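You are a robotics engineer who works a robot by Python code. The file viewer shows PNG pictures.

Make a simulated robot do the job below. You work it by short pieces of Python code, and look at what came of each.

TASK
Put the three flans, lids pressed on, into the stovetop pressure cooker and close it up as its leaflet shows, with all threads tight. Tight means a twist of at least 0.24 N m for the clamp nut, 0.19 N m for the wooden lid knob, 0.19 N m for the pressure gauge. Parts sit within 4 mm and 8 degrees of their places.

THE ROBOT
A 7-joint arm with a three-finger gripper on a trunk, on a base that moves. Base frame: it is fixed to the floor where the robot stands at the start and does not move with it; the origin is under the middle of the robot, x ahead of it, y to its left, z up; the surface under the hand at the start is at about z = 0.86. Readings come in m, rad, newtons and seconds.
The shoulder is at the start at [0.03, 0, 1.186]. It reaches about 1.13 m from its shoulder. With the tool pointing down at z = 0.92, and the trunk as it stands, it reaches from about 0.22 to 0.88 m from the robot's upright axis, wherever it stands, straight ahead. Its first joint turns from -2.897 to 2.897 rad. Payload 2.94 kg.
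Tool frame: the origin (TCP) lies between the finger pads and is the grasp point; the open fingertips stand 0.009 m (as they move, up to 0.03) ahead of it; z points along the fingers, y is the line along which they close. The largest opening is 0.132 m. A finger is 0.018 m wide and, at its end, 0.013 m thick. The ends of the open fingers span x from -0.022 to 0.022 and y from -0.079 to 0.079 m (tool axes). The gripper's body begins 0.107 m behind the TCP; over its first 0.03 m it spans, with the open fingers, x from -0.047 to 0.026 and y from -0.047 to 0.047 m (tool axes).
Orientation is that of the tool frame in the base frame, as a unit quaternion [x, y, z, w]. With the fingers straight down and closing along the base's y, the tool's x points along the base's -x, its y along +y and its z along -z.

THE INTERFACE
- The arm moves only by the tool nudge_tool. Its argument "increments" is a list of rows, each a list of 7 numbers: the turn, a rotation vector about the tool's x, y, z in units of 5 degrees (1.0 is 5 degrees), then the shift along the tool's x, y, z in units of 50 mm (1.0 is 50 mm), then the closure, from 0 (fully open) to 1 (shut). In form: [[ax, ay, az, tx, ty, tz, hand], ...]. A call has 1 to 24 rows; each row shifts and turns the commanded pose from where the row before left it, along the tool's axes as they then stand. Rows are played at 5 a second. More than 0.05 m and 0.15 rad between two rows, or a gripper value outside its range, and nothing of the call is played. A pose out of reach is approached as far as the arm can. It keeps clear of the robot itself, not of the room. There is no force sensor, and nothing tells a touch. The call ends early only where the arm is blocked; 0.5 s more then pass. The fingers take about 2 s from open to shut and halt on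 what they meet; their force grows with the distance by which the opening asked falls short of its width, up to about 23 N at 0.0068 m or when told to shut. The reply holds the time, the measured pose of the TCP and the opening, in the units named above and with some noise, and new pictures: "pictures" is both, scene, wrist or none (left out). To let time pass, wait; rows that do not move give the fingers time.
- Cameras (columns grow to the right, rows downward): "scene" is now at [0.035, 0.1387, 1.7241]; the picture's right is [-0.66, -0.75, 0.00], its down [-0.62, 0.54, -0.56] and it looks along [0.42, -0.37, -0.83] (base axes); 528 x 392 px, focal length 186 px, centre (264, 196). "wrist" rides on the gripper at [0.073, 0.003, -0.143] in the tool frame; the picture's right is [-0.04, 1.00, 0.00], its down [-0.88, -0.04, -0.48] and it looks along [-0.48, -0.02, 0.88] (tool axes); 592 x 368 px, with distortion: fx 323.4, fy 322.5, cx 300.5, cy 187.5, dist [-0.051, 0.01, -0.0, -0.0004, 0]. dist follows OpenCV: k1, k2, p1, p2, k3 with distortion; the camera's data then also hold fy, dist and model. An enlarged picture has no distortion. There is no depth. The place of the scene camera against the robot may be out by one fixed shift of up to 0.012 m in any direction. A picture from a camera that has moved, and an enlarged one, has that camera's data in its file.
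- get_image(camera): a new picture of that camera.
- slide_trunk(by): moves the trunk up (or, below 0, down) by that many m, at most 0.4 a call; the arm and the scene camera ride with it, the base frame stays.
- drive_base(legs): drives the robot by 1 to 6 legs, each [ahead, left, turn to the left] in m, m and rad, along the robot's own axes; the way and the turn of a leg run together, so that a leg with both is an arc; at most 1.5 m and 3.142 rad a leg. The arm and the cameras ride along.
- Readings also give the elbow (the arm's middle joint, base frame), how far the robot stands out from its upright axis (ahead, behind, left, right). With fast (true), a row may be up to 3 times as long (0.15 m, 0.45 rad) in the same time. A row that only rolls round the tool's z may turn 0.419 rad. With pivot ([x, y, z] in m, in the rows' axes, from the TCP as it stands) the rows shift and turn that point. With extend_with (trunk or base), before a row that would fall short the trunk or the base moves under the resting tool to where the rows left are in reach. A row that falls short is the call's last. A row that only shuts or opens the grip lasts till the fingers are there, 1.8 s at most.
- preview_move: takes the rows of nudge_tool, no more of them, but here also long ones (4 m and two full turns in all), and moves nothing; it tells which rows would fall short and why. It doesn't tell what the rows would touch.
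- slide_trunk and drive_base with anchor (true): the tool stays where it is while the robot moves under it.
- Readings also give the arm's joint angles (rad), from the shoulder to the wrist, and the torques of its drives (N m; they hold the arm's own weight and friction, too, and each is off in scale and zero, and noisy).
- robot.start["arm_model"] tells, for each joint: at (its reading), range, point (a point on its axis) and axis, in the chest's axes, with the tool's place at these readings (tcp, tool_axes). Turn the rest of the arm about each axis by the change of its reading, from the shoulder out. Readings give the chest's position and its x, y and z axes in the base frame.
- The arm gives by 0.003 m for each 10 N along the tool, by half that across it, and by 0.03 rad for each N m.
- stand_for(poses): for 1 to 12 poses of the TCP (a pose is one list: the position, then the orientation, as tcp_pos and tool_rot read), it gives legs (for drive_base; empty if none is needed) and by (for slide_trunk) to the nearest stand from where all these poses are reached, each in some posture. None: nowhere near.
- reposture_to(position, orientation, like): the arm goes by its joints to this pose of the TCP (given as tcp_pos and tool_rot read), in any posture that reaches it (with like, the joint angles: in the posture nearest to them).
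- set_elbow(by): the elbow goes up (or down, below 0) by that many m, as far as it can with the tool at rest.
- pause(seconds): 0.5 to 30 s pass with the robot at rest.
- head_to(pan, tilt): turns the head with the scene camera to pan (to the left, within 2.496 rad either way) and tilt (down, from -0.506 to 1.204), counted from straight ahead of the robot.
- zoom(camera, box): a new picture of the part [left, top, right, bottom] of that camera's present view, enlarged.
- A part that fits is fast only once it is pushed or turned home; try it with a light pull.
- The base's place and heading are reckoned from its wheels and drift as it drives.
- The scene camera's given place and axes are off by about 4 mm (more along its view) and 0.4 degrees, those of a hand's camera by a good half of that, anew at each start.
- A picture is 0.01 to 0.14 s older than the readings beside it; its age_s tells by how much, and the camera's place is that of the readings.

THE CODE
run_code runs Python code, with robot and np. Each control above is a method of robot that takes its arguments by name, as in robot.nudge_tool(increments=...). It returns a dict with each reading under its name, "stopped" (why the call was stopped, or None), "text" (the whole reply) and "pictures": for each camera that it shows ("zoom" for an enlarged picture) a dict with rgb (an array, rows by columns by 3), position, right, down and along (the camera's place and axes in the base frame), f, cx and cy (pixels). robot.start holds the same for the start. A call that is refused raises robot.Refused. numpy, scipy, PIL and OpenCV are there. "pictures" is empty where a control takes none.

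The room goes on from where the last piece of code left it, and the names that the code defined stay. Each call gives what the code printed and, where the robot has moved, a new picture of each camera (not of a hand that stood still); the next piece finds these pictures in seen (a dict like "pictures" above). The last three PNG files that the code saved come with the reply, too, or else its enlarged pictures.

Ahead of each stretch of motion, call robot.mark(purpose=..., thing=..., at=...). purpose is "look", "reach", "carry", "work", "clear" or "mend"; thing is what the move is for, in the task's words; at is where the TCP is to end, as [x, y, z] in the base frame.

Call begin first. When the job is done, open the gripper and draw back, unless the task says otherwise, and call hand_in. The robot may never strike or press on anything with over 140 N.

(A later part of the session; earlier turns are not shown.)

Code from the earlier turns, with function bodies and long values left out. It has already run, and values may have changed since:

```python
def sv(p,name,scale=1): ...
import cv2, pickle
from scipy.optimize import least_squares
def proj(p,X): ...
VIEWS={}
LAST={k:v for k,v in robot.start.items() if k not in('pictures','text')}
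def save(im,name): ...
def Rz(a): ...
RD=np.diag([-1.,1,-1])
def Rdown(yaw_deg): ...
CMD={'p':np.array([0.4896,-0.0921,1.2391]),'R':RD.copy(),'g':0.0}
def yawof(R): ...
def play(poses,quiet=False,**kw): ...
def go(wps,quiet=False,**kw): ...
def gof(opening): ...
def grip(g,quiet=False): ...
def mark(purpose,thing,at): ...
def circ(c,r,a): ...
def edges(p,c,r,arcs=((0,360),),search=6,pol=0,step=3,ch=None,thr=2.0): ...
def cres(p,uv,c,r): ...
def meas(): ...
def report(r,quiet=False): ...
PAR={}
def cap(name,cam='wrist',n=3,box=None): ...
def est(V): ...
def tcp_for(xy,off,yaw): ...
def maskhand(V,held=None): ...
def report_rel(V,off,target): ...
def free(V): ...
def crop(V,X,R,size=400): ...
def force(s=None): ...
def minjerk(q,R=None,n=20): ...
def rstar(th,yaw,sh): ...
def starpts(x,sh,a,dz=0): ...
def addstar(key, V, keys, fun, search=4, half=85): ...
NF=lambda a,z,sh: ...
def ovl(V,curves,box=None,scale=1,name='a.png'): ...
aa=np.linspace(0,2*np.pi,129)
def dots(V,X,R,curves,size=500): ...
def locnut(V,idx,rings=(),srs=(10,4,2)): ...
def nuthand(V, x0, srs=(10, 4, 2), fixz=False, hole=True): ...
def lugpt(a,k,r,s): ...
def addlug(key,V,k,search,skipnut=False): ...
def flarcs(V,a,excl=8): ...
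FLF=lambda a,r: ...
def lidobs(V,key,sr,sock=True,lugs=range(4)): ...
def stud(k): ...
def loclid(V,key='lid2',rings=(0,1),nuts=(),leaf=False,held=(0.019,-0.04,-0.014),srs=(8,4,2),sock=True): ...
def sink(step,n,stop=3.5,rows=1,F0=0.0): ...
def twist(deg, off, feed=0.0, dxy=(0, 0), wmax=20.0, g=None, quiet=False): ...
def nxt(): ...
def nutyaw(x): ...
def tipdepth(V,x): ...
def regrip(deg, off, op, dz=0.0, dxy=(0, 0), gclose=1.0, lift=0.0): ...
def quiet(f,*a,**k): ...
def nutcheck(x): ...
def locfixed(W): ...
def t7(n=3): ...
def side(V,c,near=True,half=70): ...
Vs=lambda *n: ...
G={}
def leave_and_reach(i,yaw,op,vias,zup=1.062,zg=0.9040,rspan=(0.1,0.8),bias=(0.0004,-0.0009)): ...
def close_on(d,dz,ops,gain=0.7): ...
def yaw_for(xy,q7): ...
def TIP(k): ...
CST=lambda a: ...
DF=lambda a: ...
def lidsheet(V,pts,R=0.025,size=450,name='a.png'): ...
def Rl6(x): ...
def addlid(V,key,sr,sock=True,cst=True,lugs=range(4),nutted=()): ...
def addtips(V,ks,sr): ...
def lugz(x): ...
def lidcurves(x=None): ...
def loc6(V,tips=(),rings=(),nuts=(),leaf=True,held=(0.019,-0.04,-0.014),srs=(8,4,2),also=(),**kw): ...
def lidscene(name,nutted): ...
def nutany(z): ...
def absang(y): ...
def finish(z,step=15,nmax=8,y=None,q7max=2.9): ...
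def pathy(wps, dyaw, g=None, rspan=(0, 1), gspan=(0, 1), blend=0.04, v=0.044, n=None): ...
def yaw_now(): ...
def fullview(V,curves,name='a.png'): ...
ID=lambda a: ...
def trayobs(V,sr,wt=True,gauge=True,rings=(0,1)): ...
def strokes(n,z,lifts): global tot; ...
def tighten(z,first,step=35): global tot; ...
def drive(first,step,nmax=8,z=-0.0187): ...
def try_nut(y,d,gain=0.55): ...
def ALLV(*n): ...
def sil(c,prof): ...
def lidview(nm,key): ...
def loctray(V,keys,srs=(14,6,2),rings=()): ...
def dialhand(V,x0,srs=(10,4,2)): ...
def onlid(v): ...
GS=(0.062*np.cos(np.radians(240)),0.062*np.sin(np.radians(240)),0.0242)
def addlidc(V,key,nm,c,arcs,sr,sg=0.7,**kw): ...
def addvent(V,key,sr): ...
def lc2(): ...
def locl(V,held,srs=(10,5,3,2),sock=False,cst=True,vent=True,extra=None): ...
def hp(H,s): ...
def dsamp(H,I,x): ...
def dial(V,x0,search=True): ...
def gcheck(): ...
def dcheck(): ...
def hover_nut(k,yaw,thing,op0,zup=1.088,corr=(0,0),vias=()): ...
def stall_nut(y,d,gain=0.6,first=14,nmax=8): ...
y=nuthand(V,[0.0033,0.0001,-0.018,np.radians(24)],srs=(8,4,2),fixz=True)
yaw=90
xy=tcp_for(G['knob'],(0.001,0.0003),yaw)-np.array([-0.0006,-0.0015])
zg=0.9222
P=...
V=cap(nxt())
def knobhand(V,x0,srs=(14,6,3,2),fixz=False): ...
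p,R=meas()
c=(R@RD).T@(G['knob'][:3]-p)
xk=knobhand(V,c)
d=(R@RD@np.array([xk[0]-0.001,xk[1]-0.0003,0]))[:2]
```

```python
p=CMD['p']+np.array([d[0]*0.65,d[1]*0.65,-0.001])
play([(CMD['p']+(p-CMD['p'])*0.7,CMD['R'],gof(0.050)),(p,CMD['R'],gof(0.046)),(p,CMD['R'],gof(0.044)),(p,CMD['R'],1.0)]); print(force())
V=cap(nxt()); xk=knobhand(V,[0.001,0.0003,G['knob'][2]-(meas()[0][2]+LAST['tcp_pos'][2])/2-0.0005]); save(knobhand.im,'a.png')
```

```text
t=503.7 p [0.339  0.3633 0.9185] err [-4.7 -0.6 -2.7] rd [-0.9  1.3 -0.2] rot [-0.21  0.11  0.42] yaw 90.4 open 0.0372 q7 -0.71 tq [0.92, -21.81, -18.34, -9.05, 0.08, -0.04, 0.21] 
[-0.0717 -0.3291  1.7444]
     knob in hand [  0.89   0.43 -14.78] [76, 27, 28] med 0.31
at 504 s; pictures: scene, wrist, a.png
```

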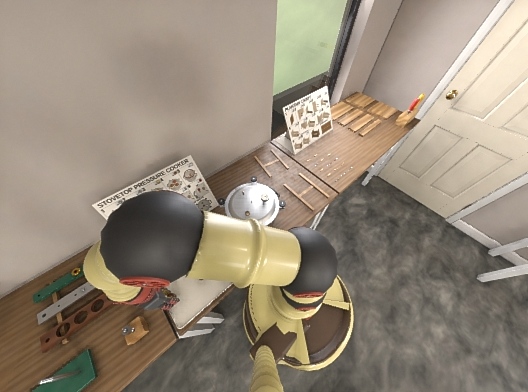

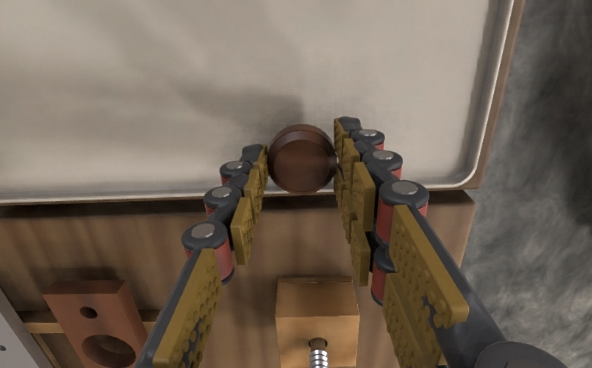

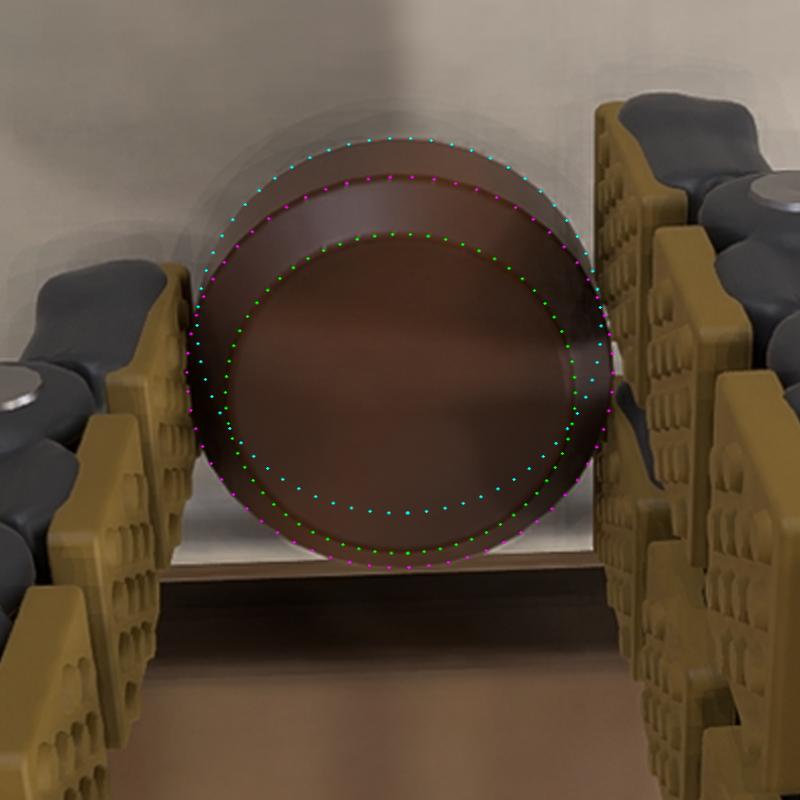

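```python
KH=0.0373; T_=onlid((0,0,PAR['cstz'][0]))
yaw=yaw_for(T_,-2.84); xy=tcp_for(T_,xk,yaw)-np.array([-0.0005,-0.0012]); zt=T_[2]-xk[2]+KH; print(T_,yaw,zt)
mark('carry','wooden lid knob',[*xy,zt-0.006])
go([(*CMD['p'][:2],1.0),(0.385,0.10,1.10),(*xy,1.104),(*xy,zt+0.0075)],R=Rdown(yaw),rspan=(0.15,0.88),blend=0.04,v=0.042); print(force())
V=cap(nxt()); x2=knobhand(V,xk,srs=(6,3,2),fixz=True); locl(V,(0.021,-0.053,-0.012),srs=(14,7,3,2),sock=True,cst=False); d=report_rel(V,x2,T_); print('over tip',(est(V)[0][2]+x2[2]-KH-T_[2])*1e3)
fullview(V,lc2())
```

```text
[ 0.4191 -0.1233  1.0223] 146.32680535569858 1.0743509072505741
t=507.5 p [ 0.4185 -0.1275  1.0794] err [-2.1 -5.3 -2.4] rd [-1.2  1.7 -0.7] rot [-0.05  0.18  0.28] yaw 146.6 open 0.0372 q7 -2.88 tq [0.29, -16.02, -18.5, -11.26, -0.05, -0.11, 0.27] 
[ 0.076   0.1187 -0.3304]
     knob in hand [  0.82   0.46 -14.78] [58, 30, 28] med 0.34
 loc {'fl': 57, 'foot': 23, 'sock': 12} [17, 0] 0 v [-1.31  1.64  0.36] sd [0.15 0.17 0.05] [('xventb', 0.88), ('lidfl', 0.55), ('lidfoot', 1.48), ('lidsock', 0.81)]
tool [ 0.4179 -0.126   1.0798] tool-cmd mm [-2.72 -3.73 -2.08] tilt [-0.07  0.09  0.65] needed shift mm [2.2  2.63]
over tip 5.422451412134821
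at 508 s; pictures: scene, wrist, a.png
```

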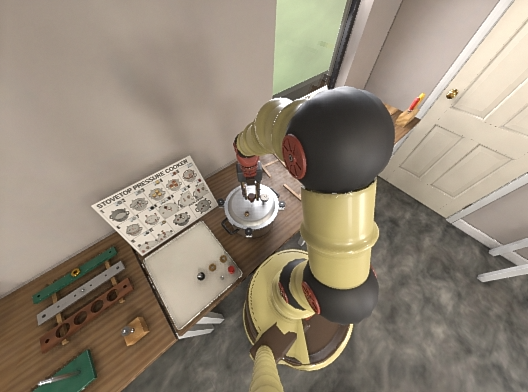

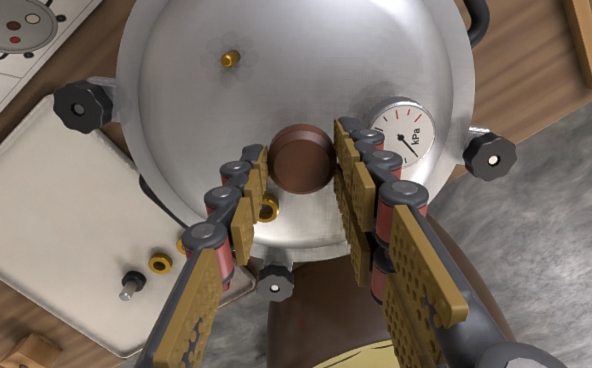

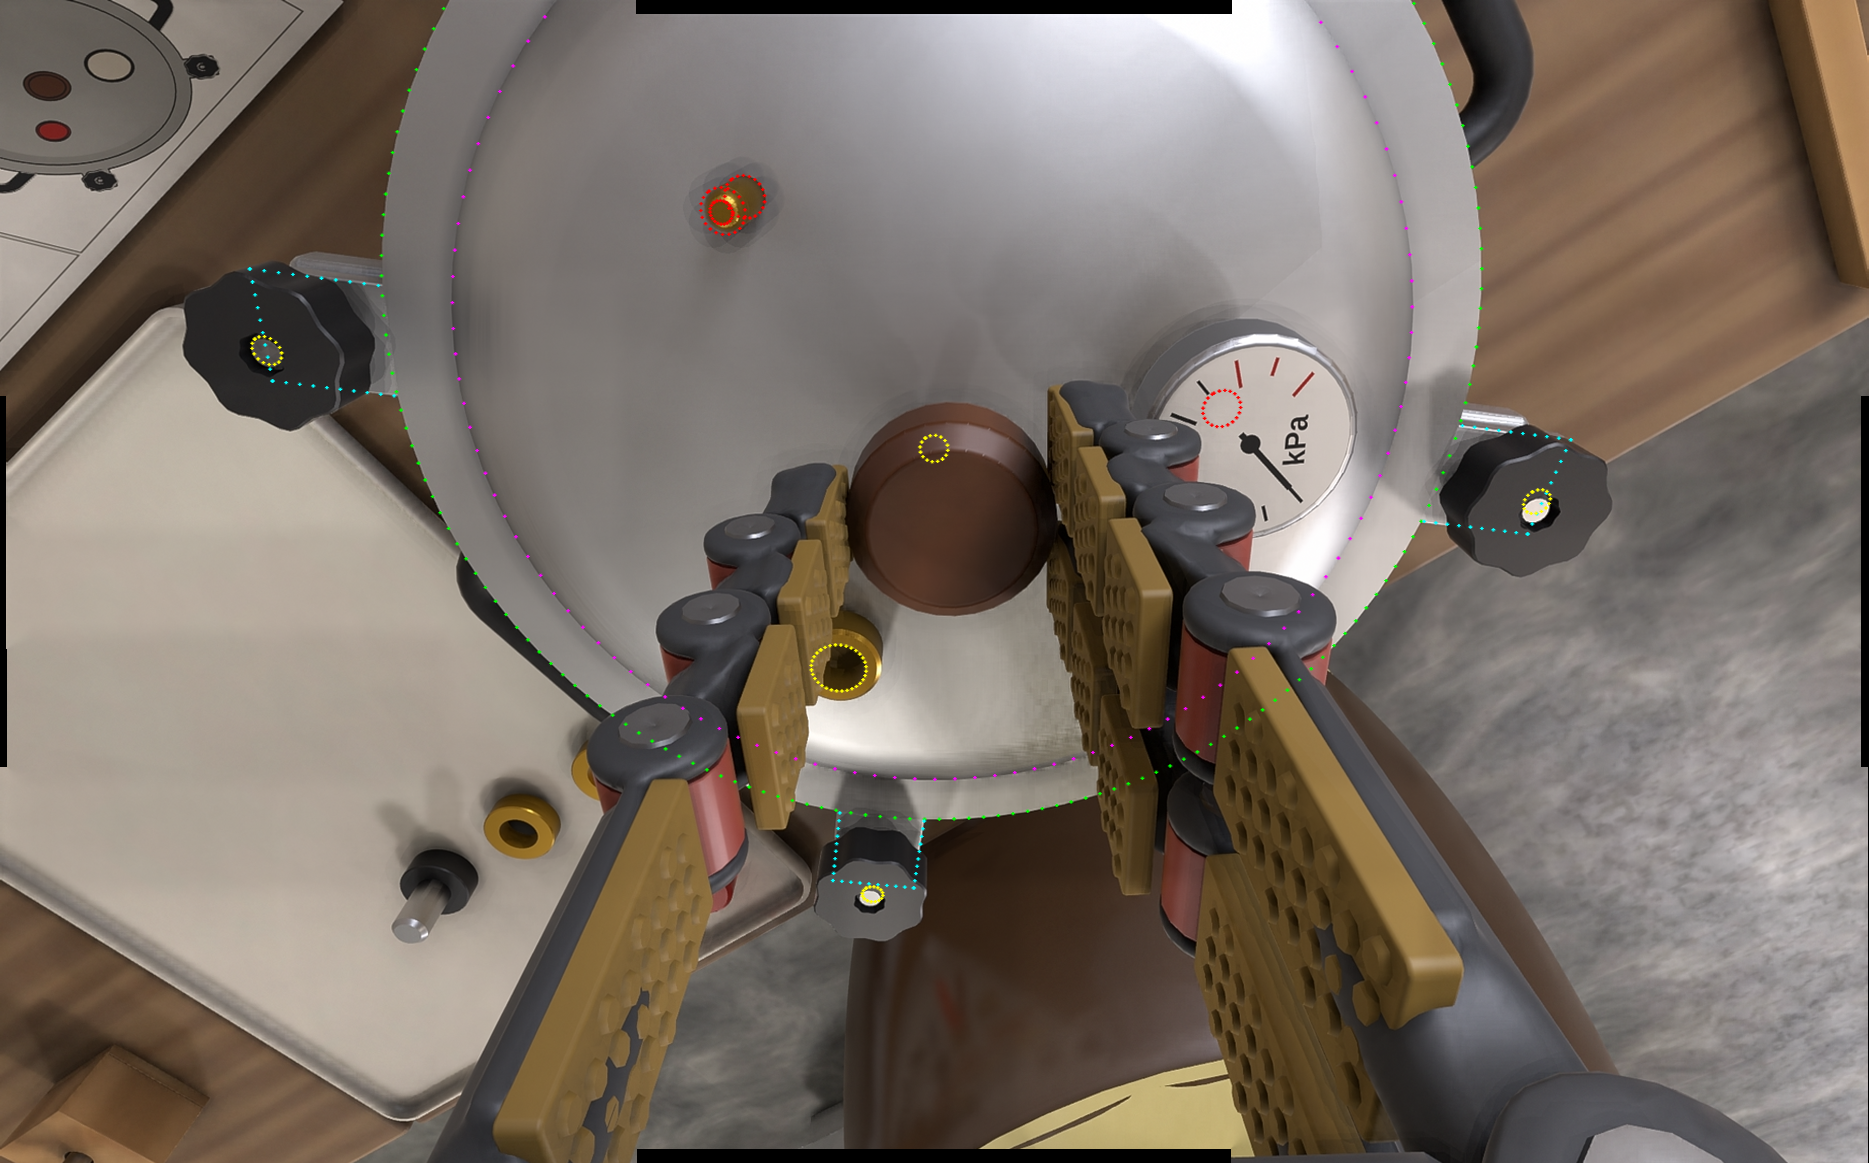

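```python
xk=x2.copy(); KHELD=(0.021,-0.053,-0.012)
play(minjerk(CMD['p']+np.array([0.0009,0.0007,-0.0042]),None,n=4)); print(force())
V=cap(nxt()); locl(V,KHELD,srs=(14,7,3,2),sock=True,cst=False); d=report_rel(V,xk,T_); h=est(V)[0][2]+xk[2]-KH-T_[2]; print('over tip',h*1e3)
save(crop(free(V),xk[:3],0.07,700)['rgb'],'a.png')
```

```text
t=508.5 p [ 0.4196 -0.1242  1.0747] err [-1.9 -2.6 -3. ] rd [0.6 1.5 0.3] rot [0.1  0.15 0.39] yaw 146.7 open 0.0372 q7 -2.87 tq [0.19, -15.12, -17.97, -11.82, -0.14, -0.02, 0.29] 
[0.1094 0.4855 0.1905]
 loc {'fl': 56, 'foot': 23, 'sock': 18} [17, 0] 0 v [-1.78  0.84 -1.11] sd [0.14 0.17 0.05] [('xventb', 0.84), ('lidfl', 0.54), ('lidfoot', 1.52), ('lidsock', 0.48)]
tool [ 0.4204 -0.1231  1.076 ] tool-cmd mm [-1.14 -1.58 -1.7 ] tilt [-0.    0.11  0.64] needed shift mm [-0.28 -0.23]
over tip 1.6037548377052513
at 509 s; pictures: scene, wrist, a.png
```

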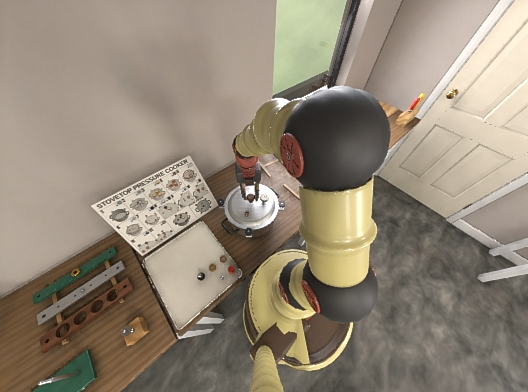

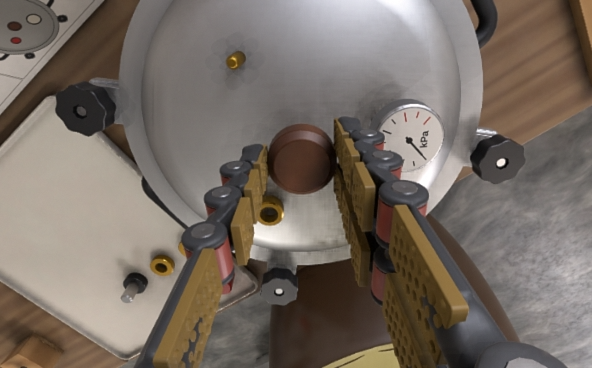

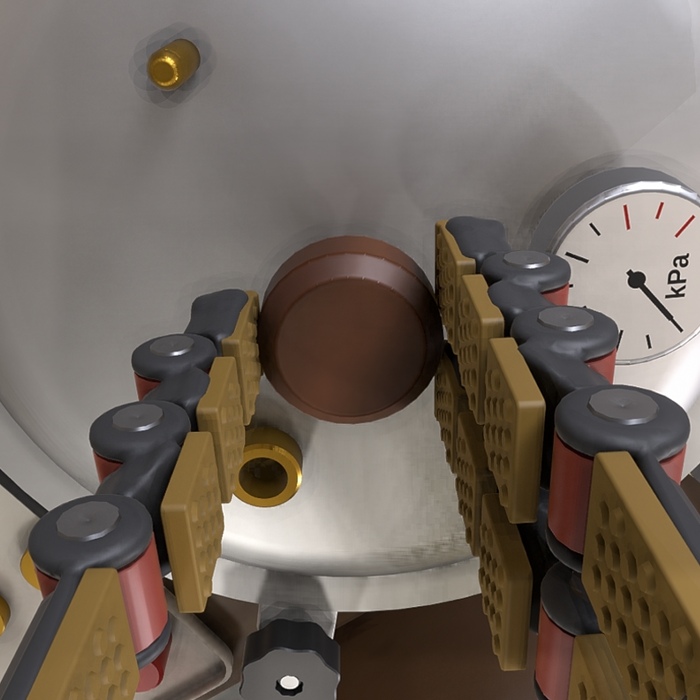

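```python
play(minjerk(CMD['p']+np.array([-0.0004,-0.0003,-0.0075]),None,n=4)); F=force(); print(F)
if F[2]<3: sink(0.002,4,3.0)
def kcheck(x0):
    V=cap(nxt()); x=knobhand(V,x0,srs=(8,4,2)); quiet(locl,V,KHELD,srs=(14,7,3,2),sock=True,cst=False); p,R=est(V); c=p+R@RD@x
    print('     foot over dome %.2f'%((c[2]-KH-onlid((0,0,0.015))[2])*1e3),'off',np.round((c-T_)[:2]*1e3,2),'tcp z %.4f'%p[2]); return V,x
V,x=kcheck(xk); save(crop(free(V),xk[:3],0.07,700)['rgb'],'a.png')
```

```text
t=509.8 p [ 0.4209 -0.1246  1.0681] err [-0.2 -2.8 -2. ] rd [ 0.6  1.5 -0.2] rot [0.1  0.48 0.37] yaw 146.7 open 0.0372 q7 -2.87 tq [1.14, -16.05, -17.97, -12.97, 0.02, -0.63, 0.21] 
[-2.2223  0.8595  0.892 ]
  cmd z 1.0682 meas 1.0654 1.0656 F [-1.5  1.3 -0.5] t7 0.2
  cmd z 1.0662 meas 1.0653 1.0656 F [-1.3 -0.3  4.9] t7 0.2
     knob in hand [  0.92   0.47 -14.99] [61, 30, 28] med 0.27
     foot over dome 3.04 off [-0.73  0.52] tcp z 1.0664
at 511 s; pictures: scene, wrist, a.png
```

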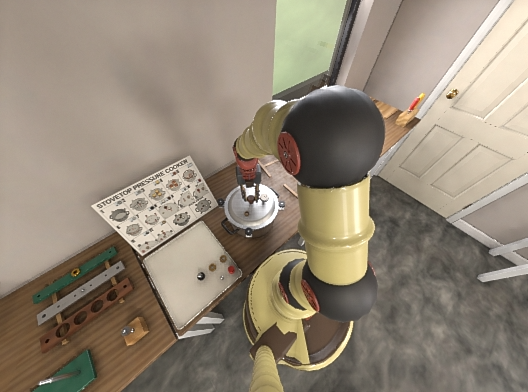

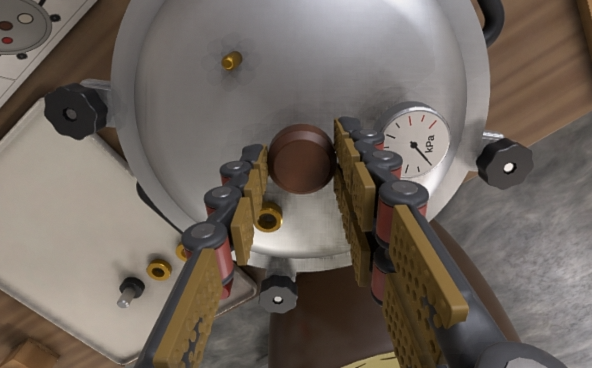

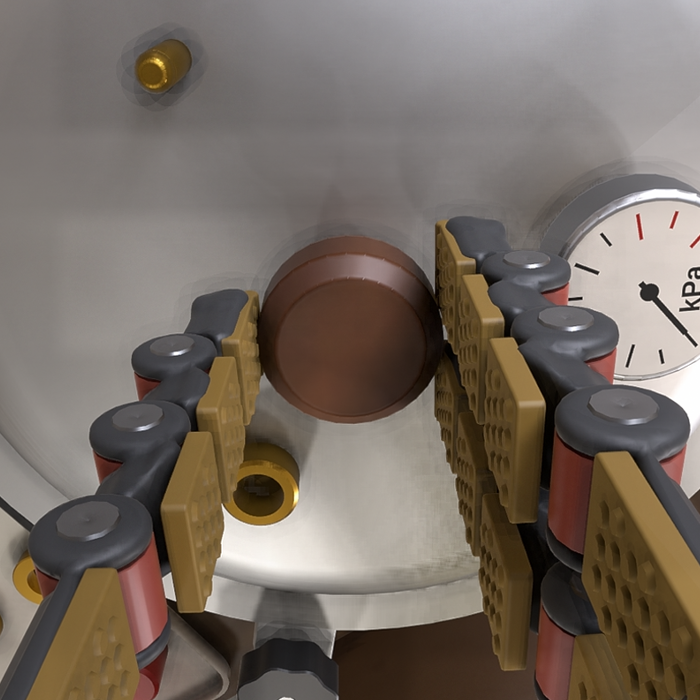

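```python
OFF=(0.0008,0.0004); mark('work','wooden lid knob',[*T_[:2],1.0625])
def gaugeabs(V):
    p,R=est(V); c=(R@RD).T@(onlid((GS[0],GS[1],0.0454))-p); x=quiet(dial,V,[*c,0]); print('     gauge heading %.1f'%((np.degrees(x[3])+yawof(R))%360))
gaugeabs(V)
r=twist(331,OFF,feed=0.0006,dxy=(-0.0002,0),wmax=23); tot=331; V,x=kcheck(xk); gaugeabs(V); save(crop(free(V),xk[:3],0.085,900)['rgb'],'a.png')
```

```text
gauge heading 139.4
  t 514.4 yaw 175.3 q7 2.92 lag 0.13 z cmd 1.0656 meas 1.0641 open 0.0372 F [-3.3 -1.1  4. ] t7 0.07
     knob in hand [  1.03   0.45 -15.14] [78, 30, 28] med 0.42
     foot over dome 1.64 off [-0.68  0.36] tcp z 1.0652
     gauge heading 160.2
at 514 s; pictures: scene, wrist, a.png
```

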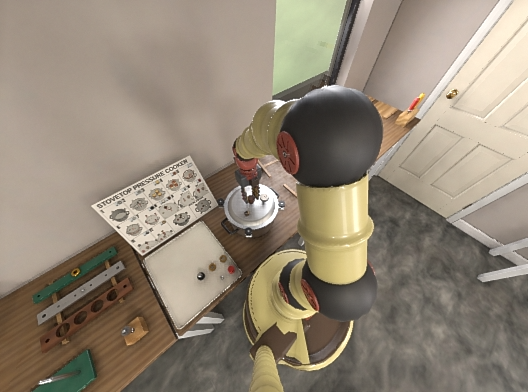

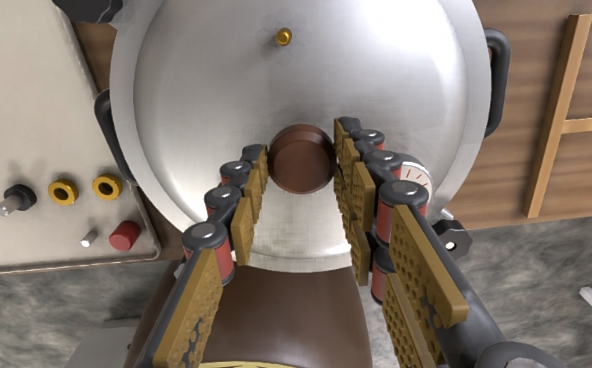

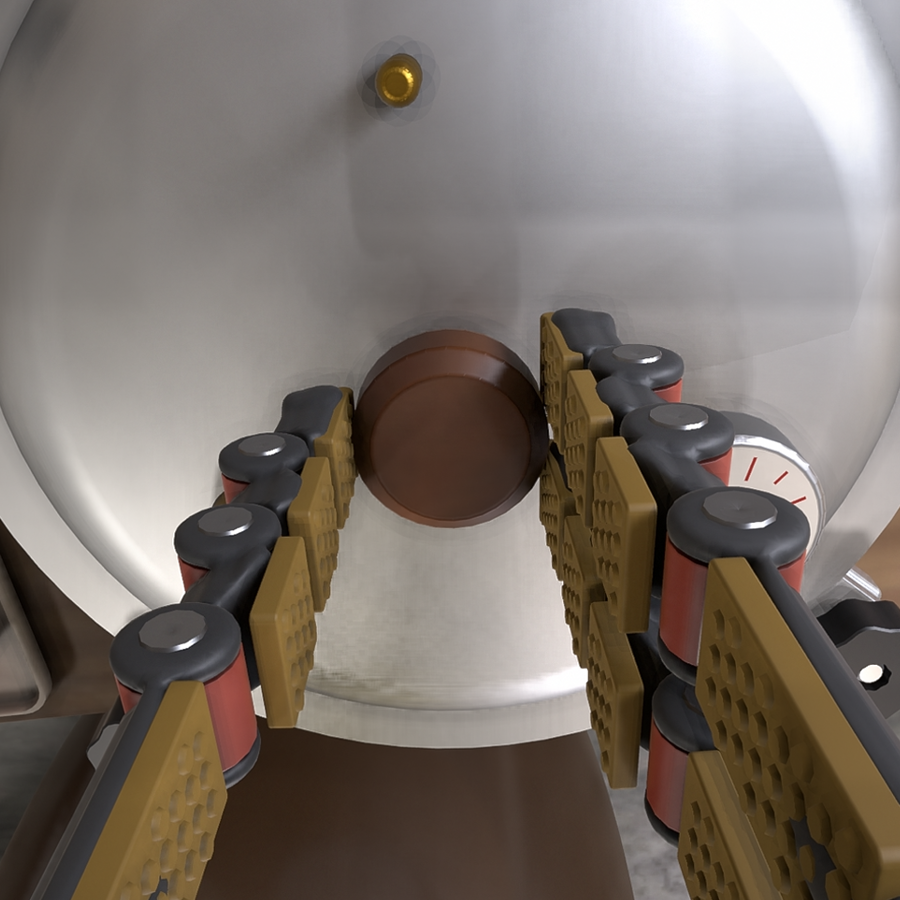

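```python
def regrip_hi(deg,off,op0,op,lift,dz=0.0,dxy=(0,0)):
    piv=np.array([-off[0],off[1],0.]); R=CMD['R'].copy(); c=CMD['p']+R@piv; rows=[[0.]*6+[gof(op0)]]
    n=int(np.ceil((deg-15)/23.5)); steps=[8.]+[(deg-15)/n]*n+[7.]
    for i,s in enumerate(steps):
        d=np.array([dxy[0],dxy[1],lift]) if i==0 else (np.array([0,0,dz-lift]) if i==len(steps)-1 else np.zeros(3)); t=R.T@d
        rows.append([0.,0.,float(-s/5),*[float(v) for v in t/0.05],gof(op0 if i==0 else op)]); c=c+d; R=R@Rz(np.radians(-s))
    rows+=[[0.]*6+[gof(op)],[0.]*6+[1.0]]
    r=robot.nudge_tool(increments=rows,pivot=[float(v) for v in piv]); CMD.update(p=c-R@piv,R=R,g=1.0); report(r,True)
    print('  regrip t %.1f yaw %.1f q7 %.2f open %.4f'%(r['clock'],yawof(CMD['R']),r['joint angles'][6],r['opening']),'F',np.round(force(),1),'t7 %.2f'%(r['joint torques'][6]-0.241),r['stopped'] or '')
regrip_hi(330,OFF,0.041,0.045,0.006,dz=0.001,dxy=(-0.0003,-0.0001)); V,x=kcheck(xk); gaugeabs(V); save(crop(free(V),xk[:3],0.085,900)['rgb'],'a.png')
```

```text
regrip t 519.9 yaw 145.3 q7 -2.85 open 0.0372 F [-1.2 -2.5 -0.5] t7 0.02 
     knob in hand [ -0.27   0.34 -14.65] [59, 30, 28] med 0.28
     foot over dome 1.83 off [-0.72  0.51] tcp z 1.0649
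     gauge heading 139.3
at 520 s; pictures: scene, wrist, a.png
```

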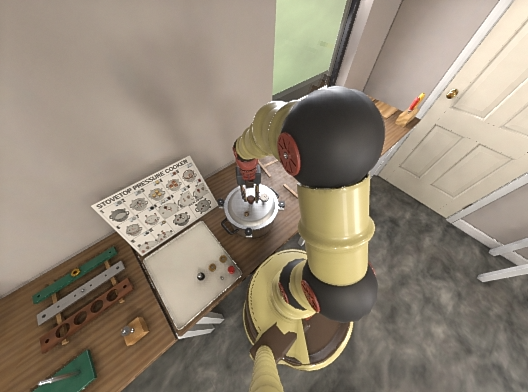

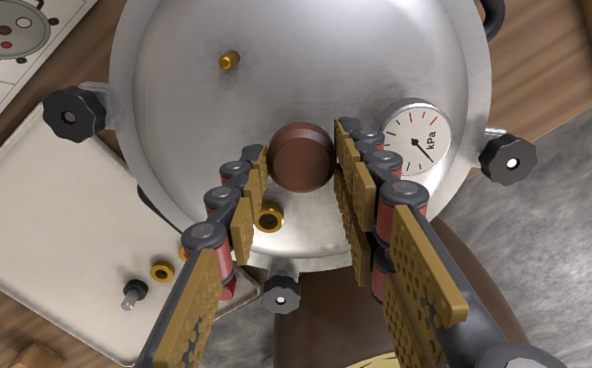

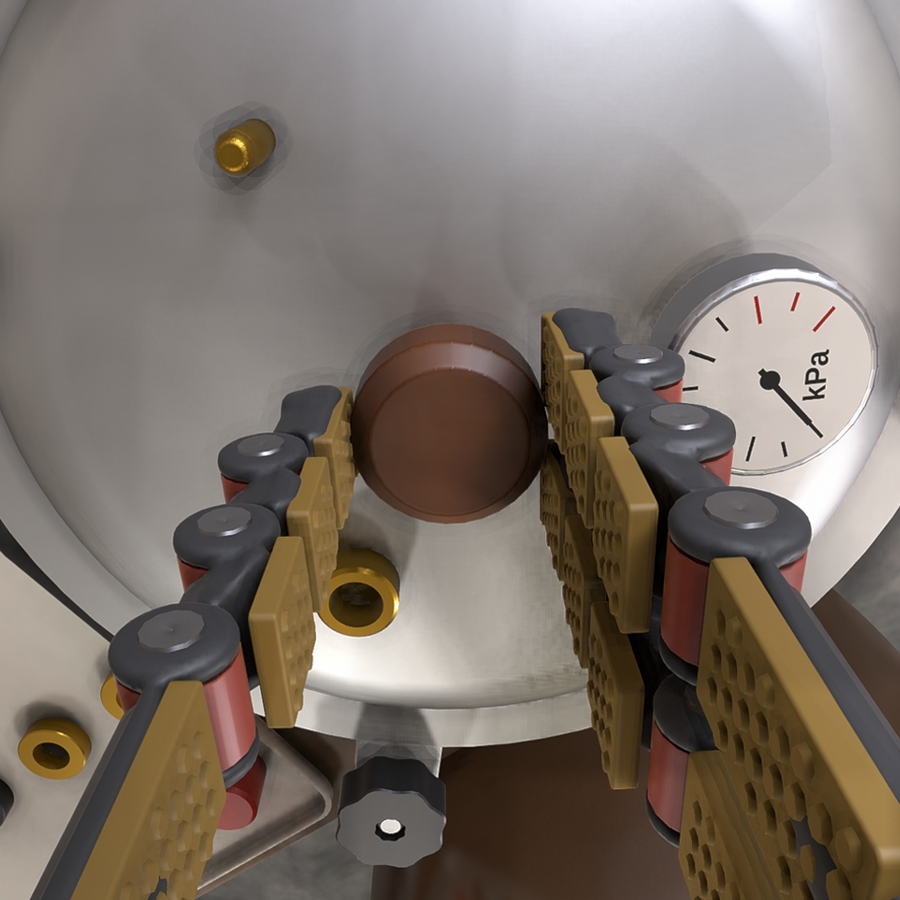

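```python
import inspect
mark('work','wooden lid knob',[0.4206,-0.122,1.0654])
twist(330,OFF,feed=0.00115,wmax=23); tot+=330
V=cap(nxt()); 
sv(V,'a.png',1)
```

```text
t 523.5 yaw 175.3 q7 2.92 lag -0.11 z cmd 1.0654 meas 1.0631 open 0.0372 F [-6.2 -0.3  2.7] t7 0.01
at 523 s; pictures: scene, wrist, a.png
```

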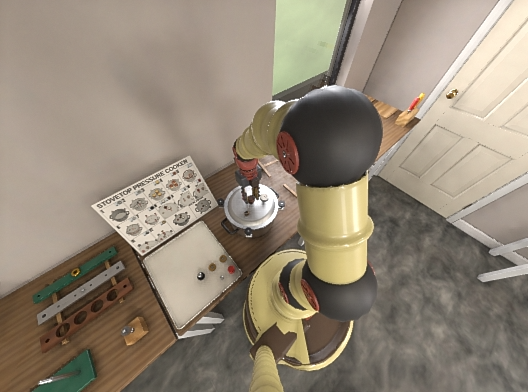

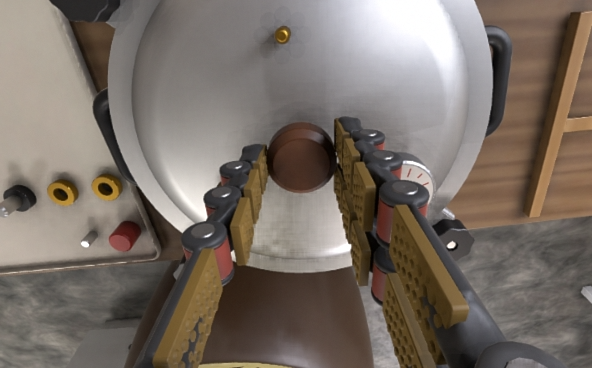

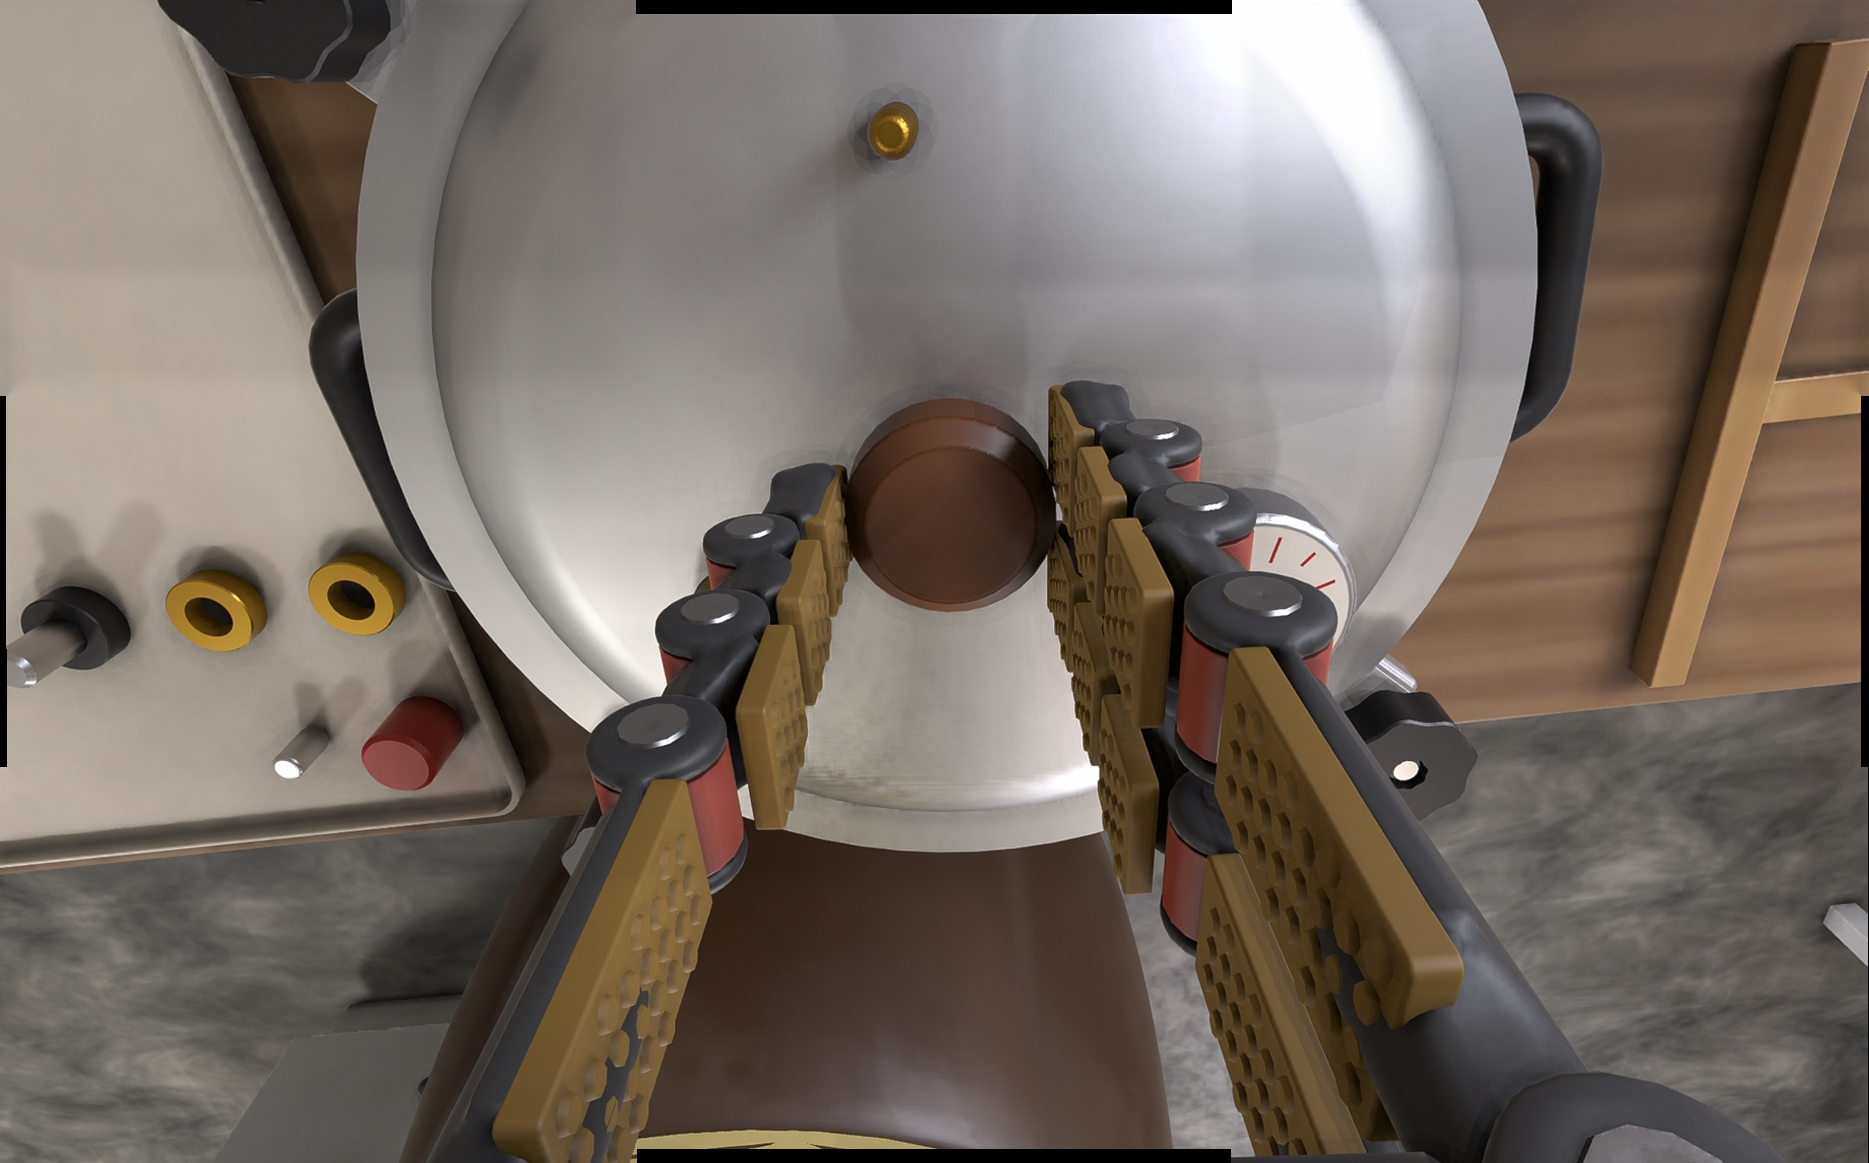

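```python
V,xk=kcheck(xk); print(xk)
try: print(gaugeabs(V))
except Exception as e: print(e)
save(knobhand.im,'a.png') if 0 else None
from PIL import Image
im=knobhand.im
(Image.fromarray(im) if isinstance(im,np.ndarray) else im).save('a.png')
```

```text
knob in hand [ -0.07   0.27 -14.71] [76, 30, 28] med 0.37
     foot over dome 0.56 off [-0.67  0.37] tcp z 1.0637
[-0.0001  0.0003 -0.0147]
     gauge heading 159.8
None
(im, name)
at 523 s; pictures: a.png
```

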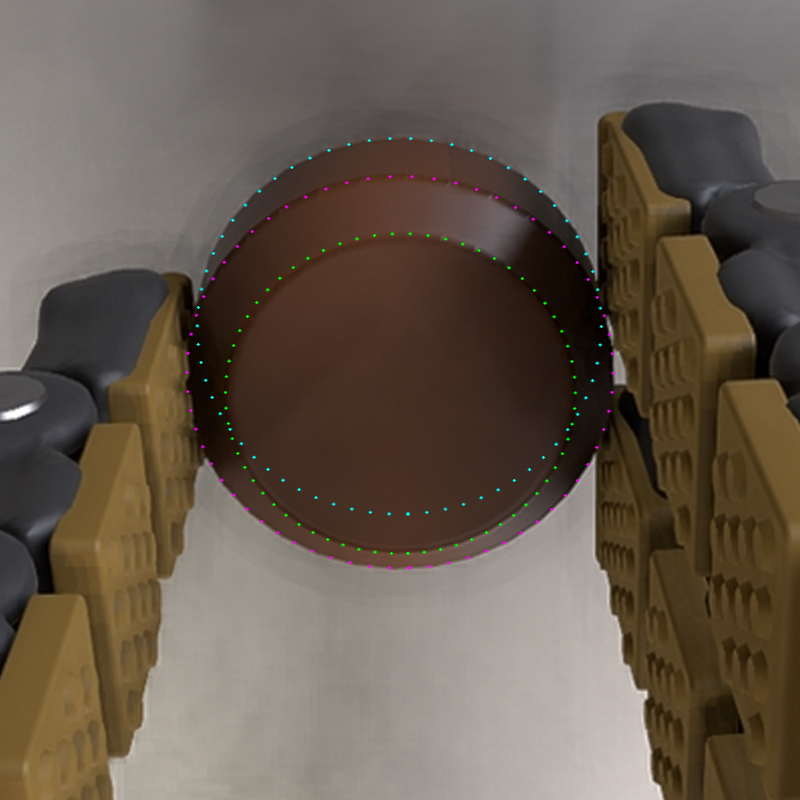

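```python
def dialtop(V,size=380):
    c=onlid((GS[0],GS[1],0.0454)); g=np.linspace(-0.026,0.026,size); yy,xx=np.meshgrid(-g,-g)
    P=np.stack([c[0]+xx,c[1]+yy,np.full_like(xx,c[2])],-1).reshape(-1,3)
    uv=proj(V,P).reshape(size,size,2).astype(np.float32)
    return cv2.remap(V['rgb'],uv[...,0],uv[...,1],cv2.INTER_CUBIC)
ims=[]
for k,v in VIEWS.items():
    try:
        im=dialtop(v); cv2.putText(im,k,(5,20),0,0.6,(0,255,0),1); ims.append(im)
    except Exception as e: print(k,e); ims.append(np.zeros((380,380,3),np.uint8))
save(np.vstack([np.hstack(ims[:5]),np.hstack(ims[5:10])]),'a.png')
```

```text
at 523 s; pictures: a.png
```

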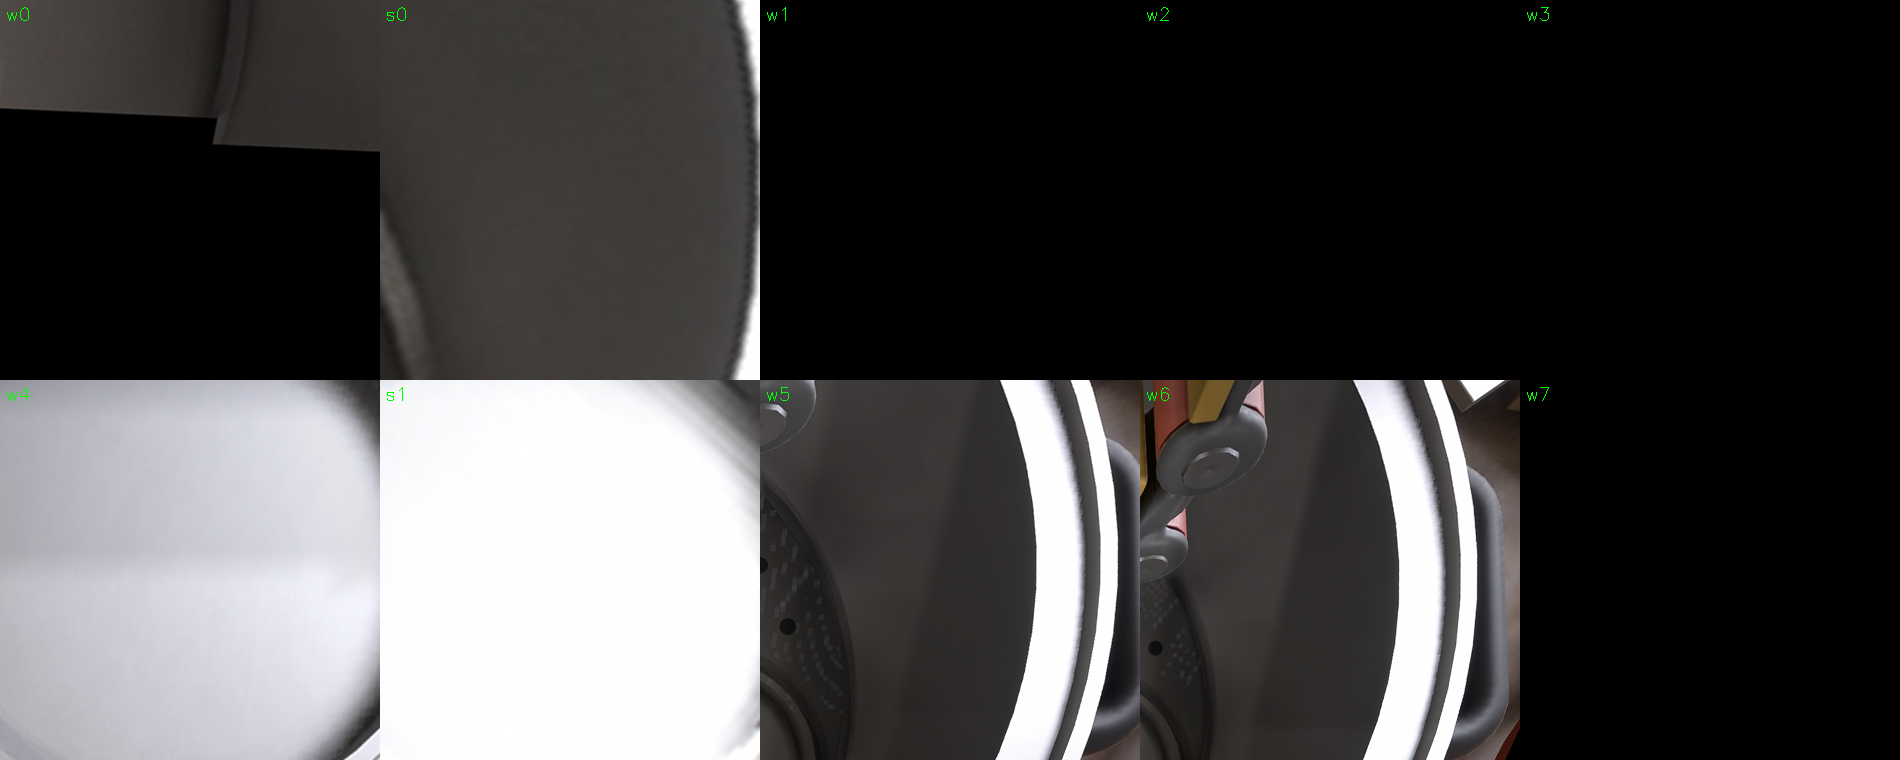

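```python
ims=[]
for k in list(VIEWS)[-10:]:
    v=VIEWS[k]
    try:
        im=dialtop(v); cv2.putText(im,k,(5,20),0,0.6,(0,255,0),1); ims.append(im)
    except Exception as e: print(k,e); ims.append(np.zeros((380,380,3),np.uint8))
save(np.vstack([np.hstack(ims[:5]),np.hstack(ims[5:10])]),'a.png')
```

```text
at 523 s; pictures: a.png
```

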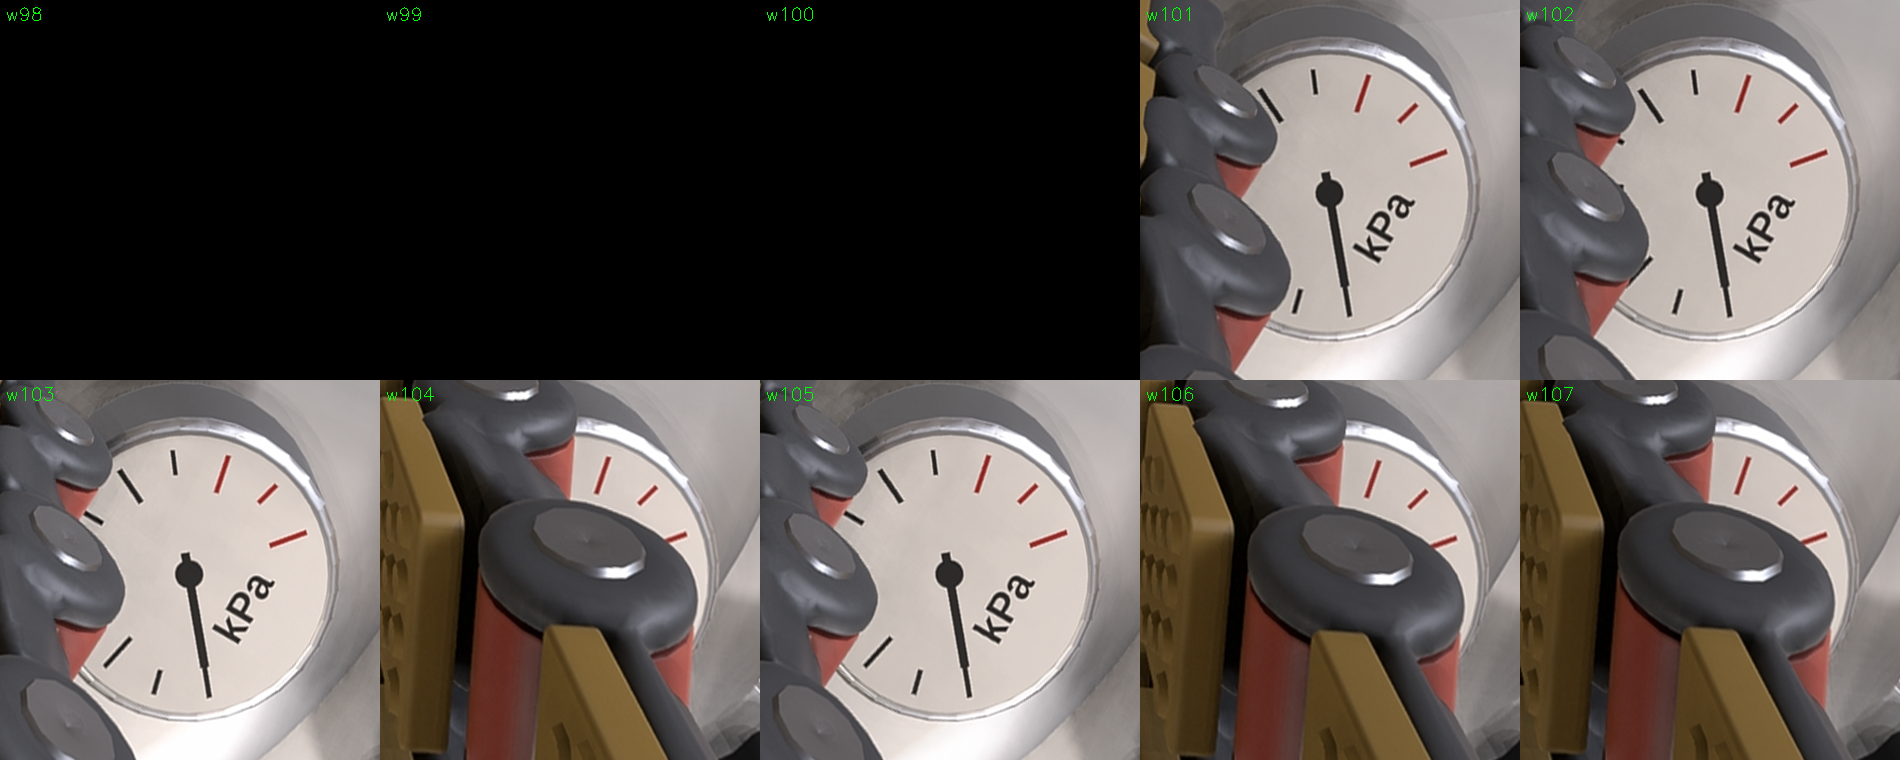

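```python
mark('work','wooden lid knob',[0.4206,-0.122,1.0642])
regrip_hi(330,OFF,0.041,0.045,0.006,dz=0.0,dxy=(0.0003,0))
V,xk=kcheck(xk); gaugeabs(V); save(knobhand.im,'a.png')
```

```text
regrip t 529.1 yaw 145.3 q7 -2.85 open 0.0372 F [ 0.1 -4.5  4.6] t7 -0.11 
     knob in hand [  1.27   0.23 -15.26] [65, 30, 28] med 0.28
     foot over dome 0.76 off [-0.72  0.54] tcp z 1.0644
     gauge heading 139.4
at 529 s; pictures: scene, wrist, a.png
```

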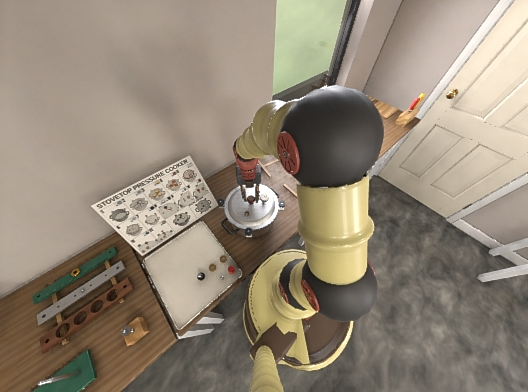

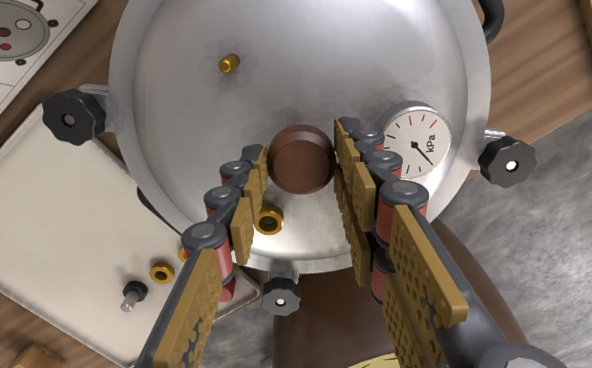

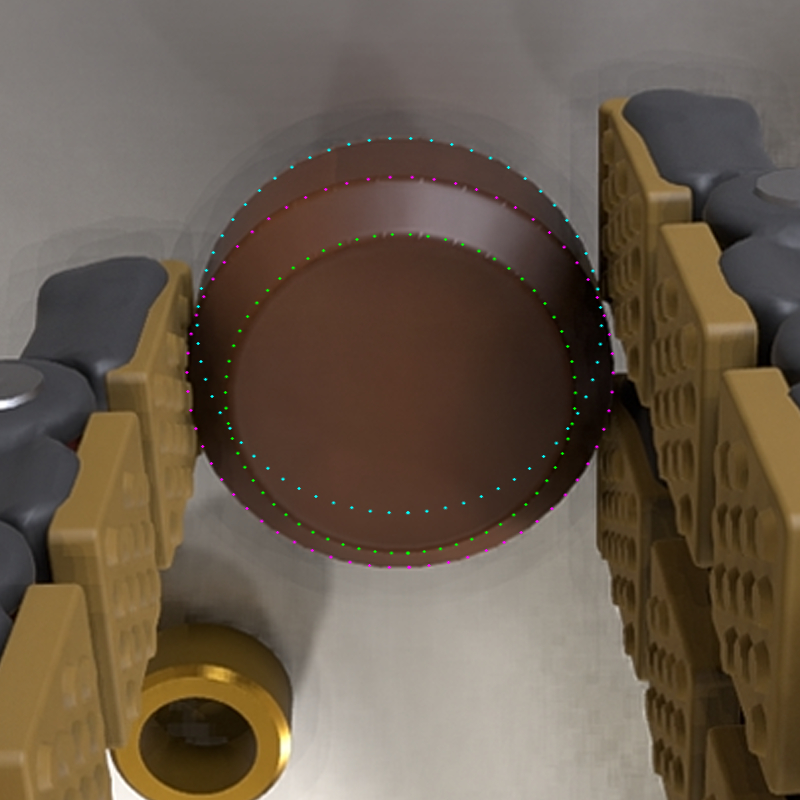

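```python
OFF=(0.0011,0.0003)
r=twist(170,OFF,feed=0.0006,wmax=23); tot+=170
t7=r['joint torques'][6]-0.241
if abs(t7)<0.2:
    r=twist(160,OFF,feed=0.00055,wmax=23); tot+=160
print(tot)
V,xk=kcheck(xk); save(knobhand.im,'a.png')
```

```text
t 531.3 yaw -24.7 q7 0.11 lag 0.74 z cmd 1.0648 meas 1.0628 open 0.0372 F [ 2.8 -2.7  0.4] t7 -0.07
  t 533.6 yaw 175.3 q7 2.91 lag 0.40 z cmd 1.0643 meas 1.0618 open 0.0372 F [ 1.1 -3.1  3. ] t7 -0.00
991
     knob in hand [  1.3    0.22 -15.31] [82, 30, 28] med 0.42
     foot over dome -0.61 off [-0.68  0.36] tcp z 1.0631
at 534 s; pictures: scene, wrist, a.png
```

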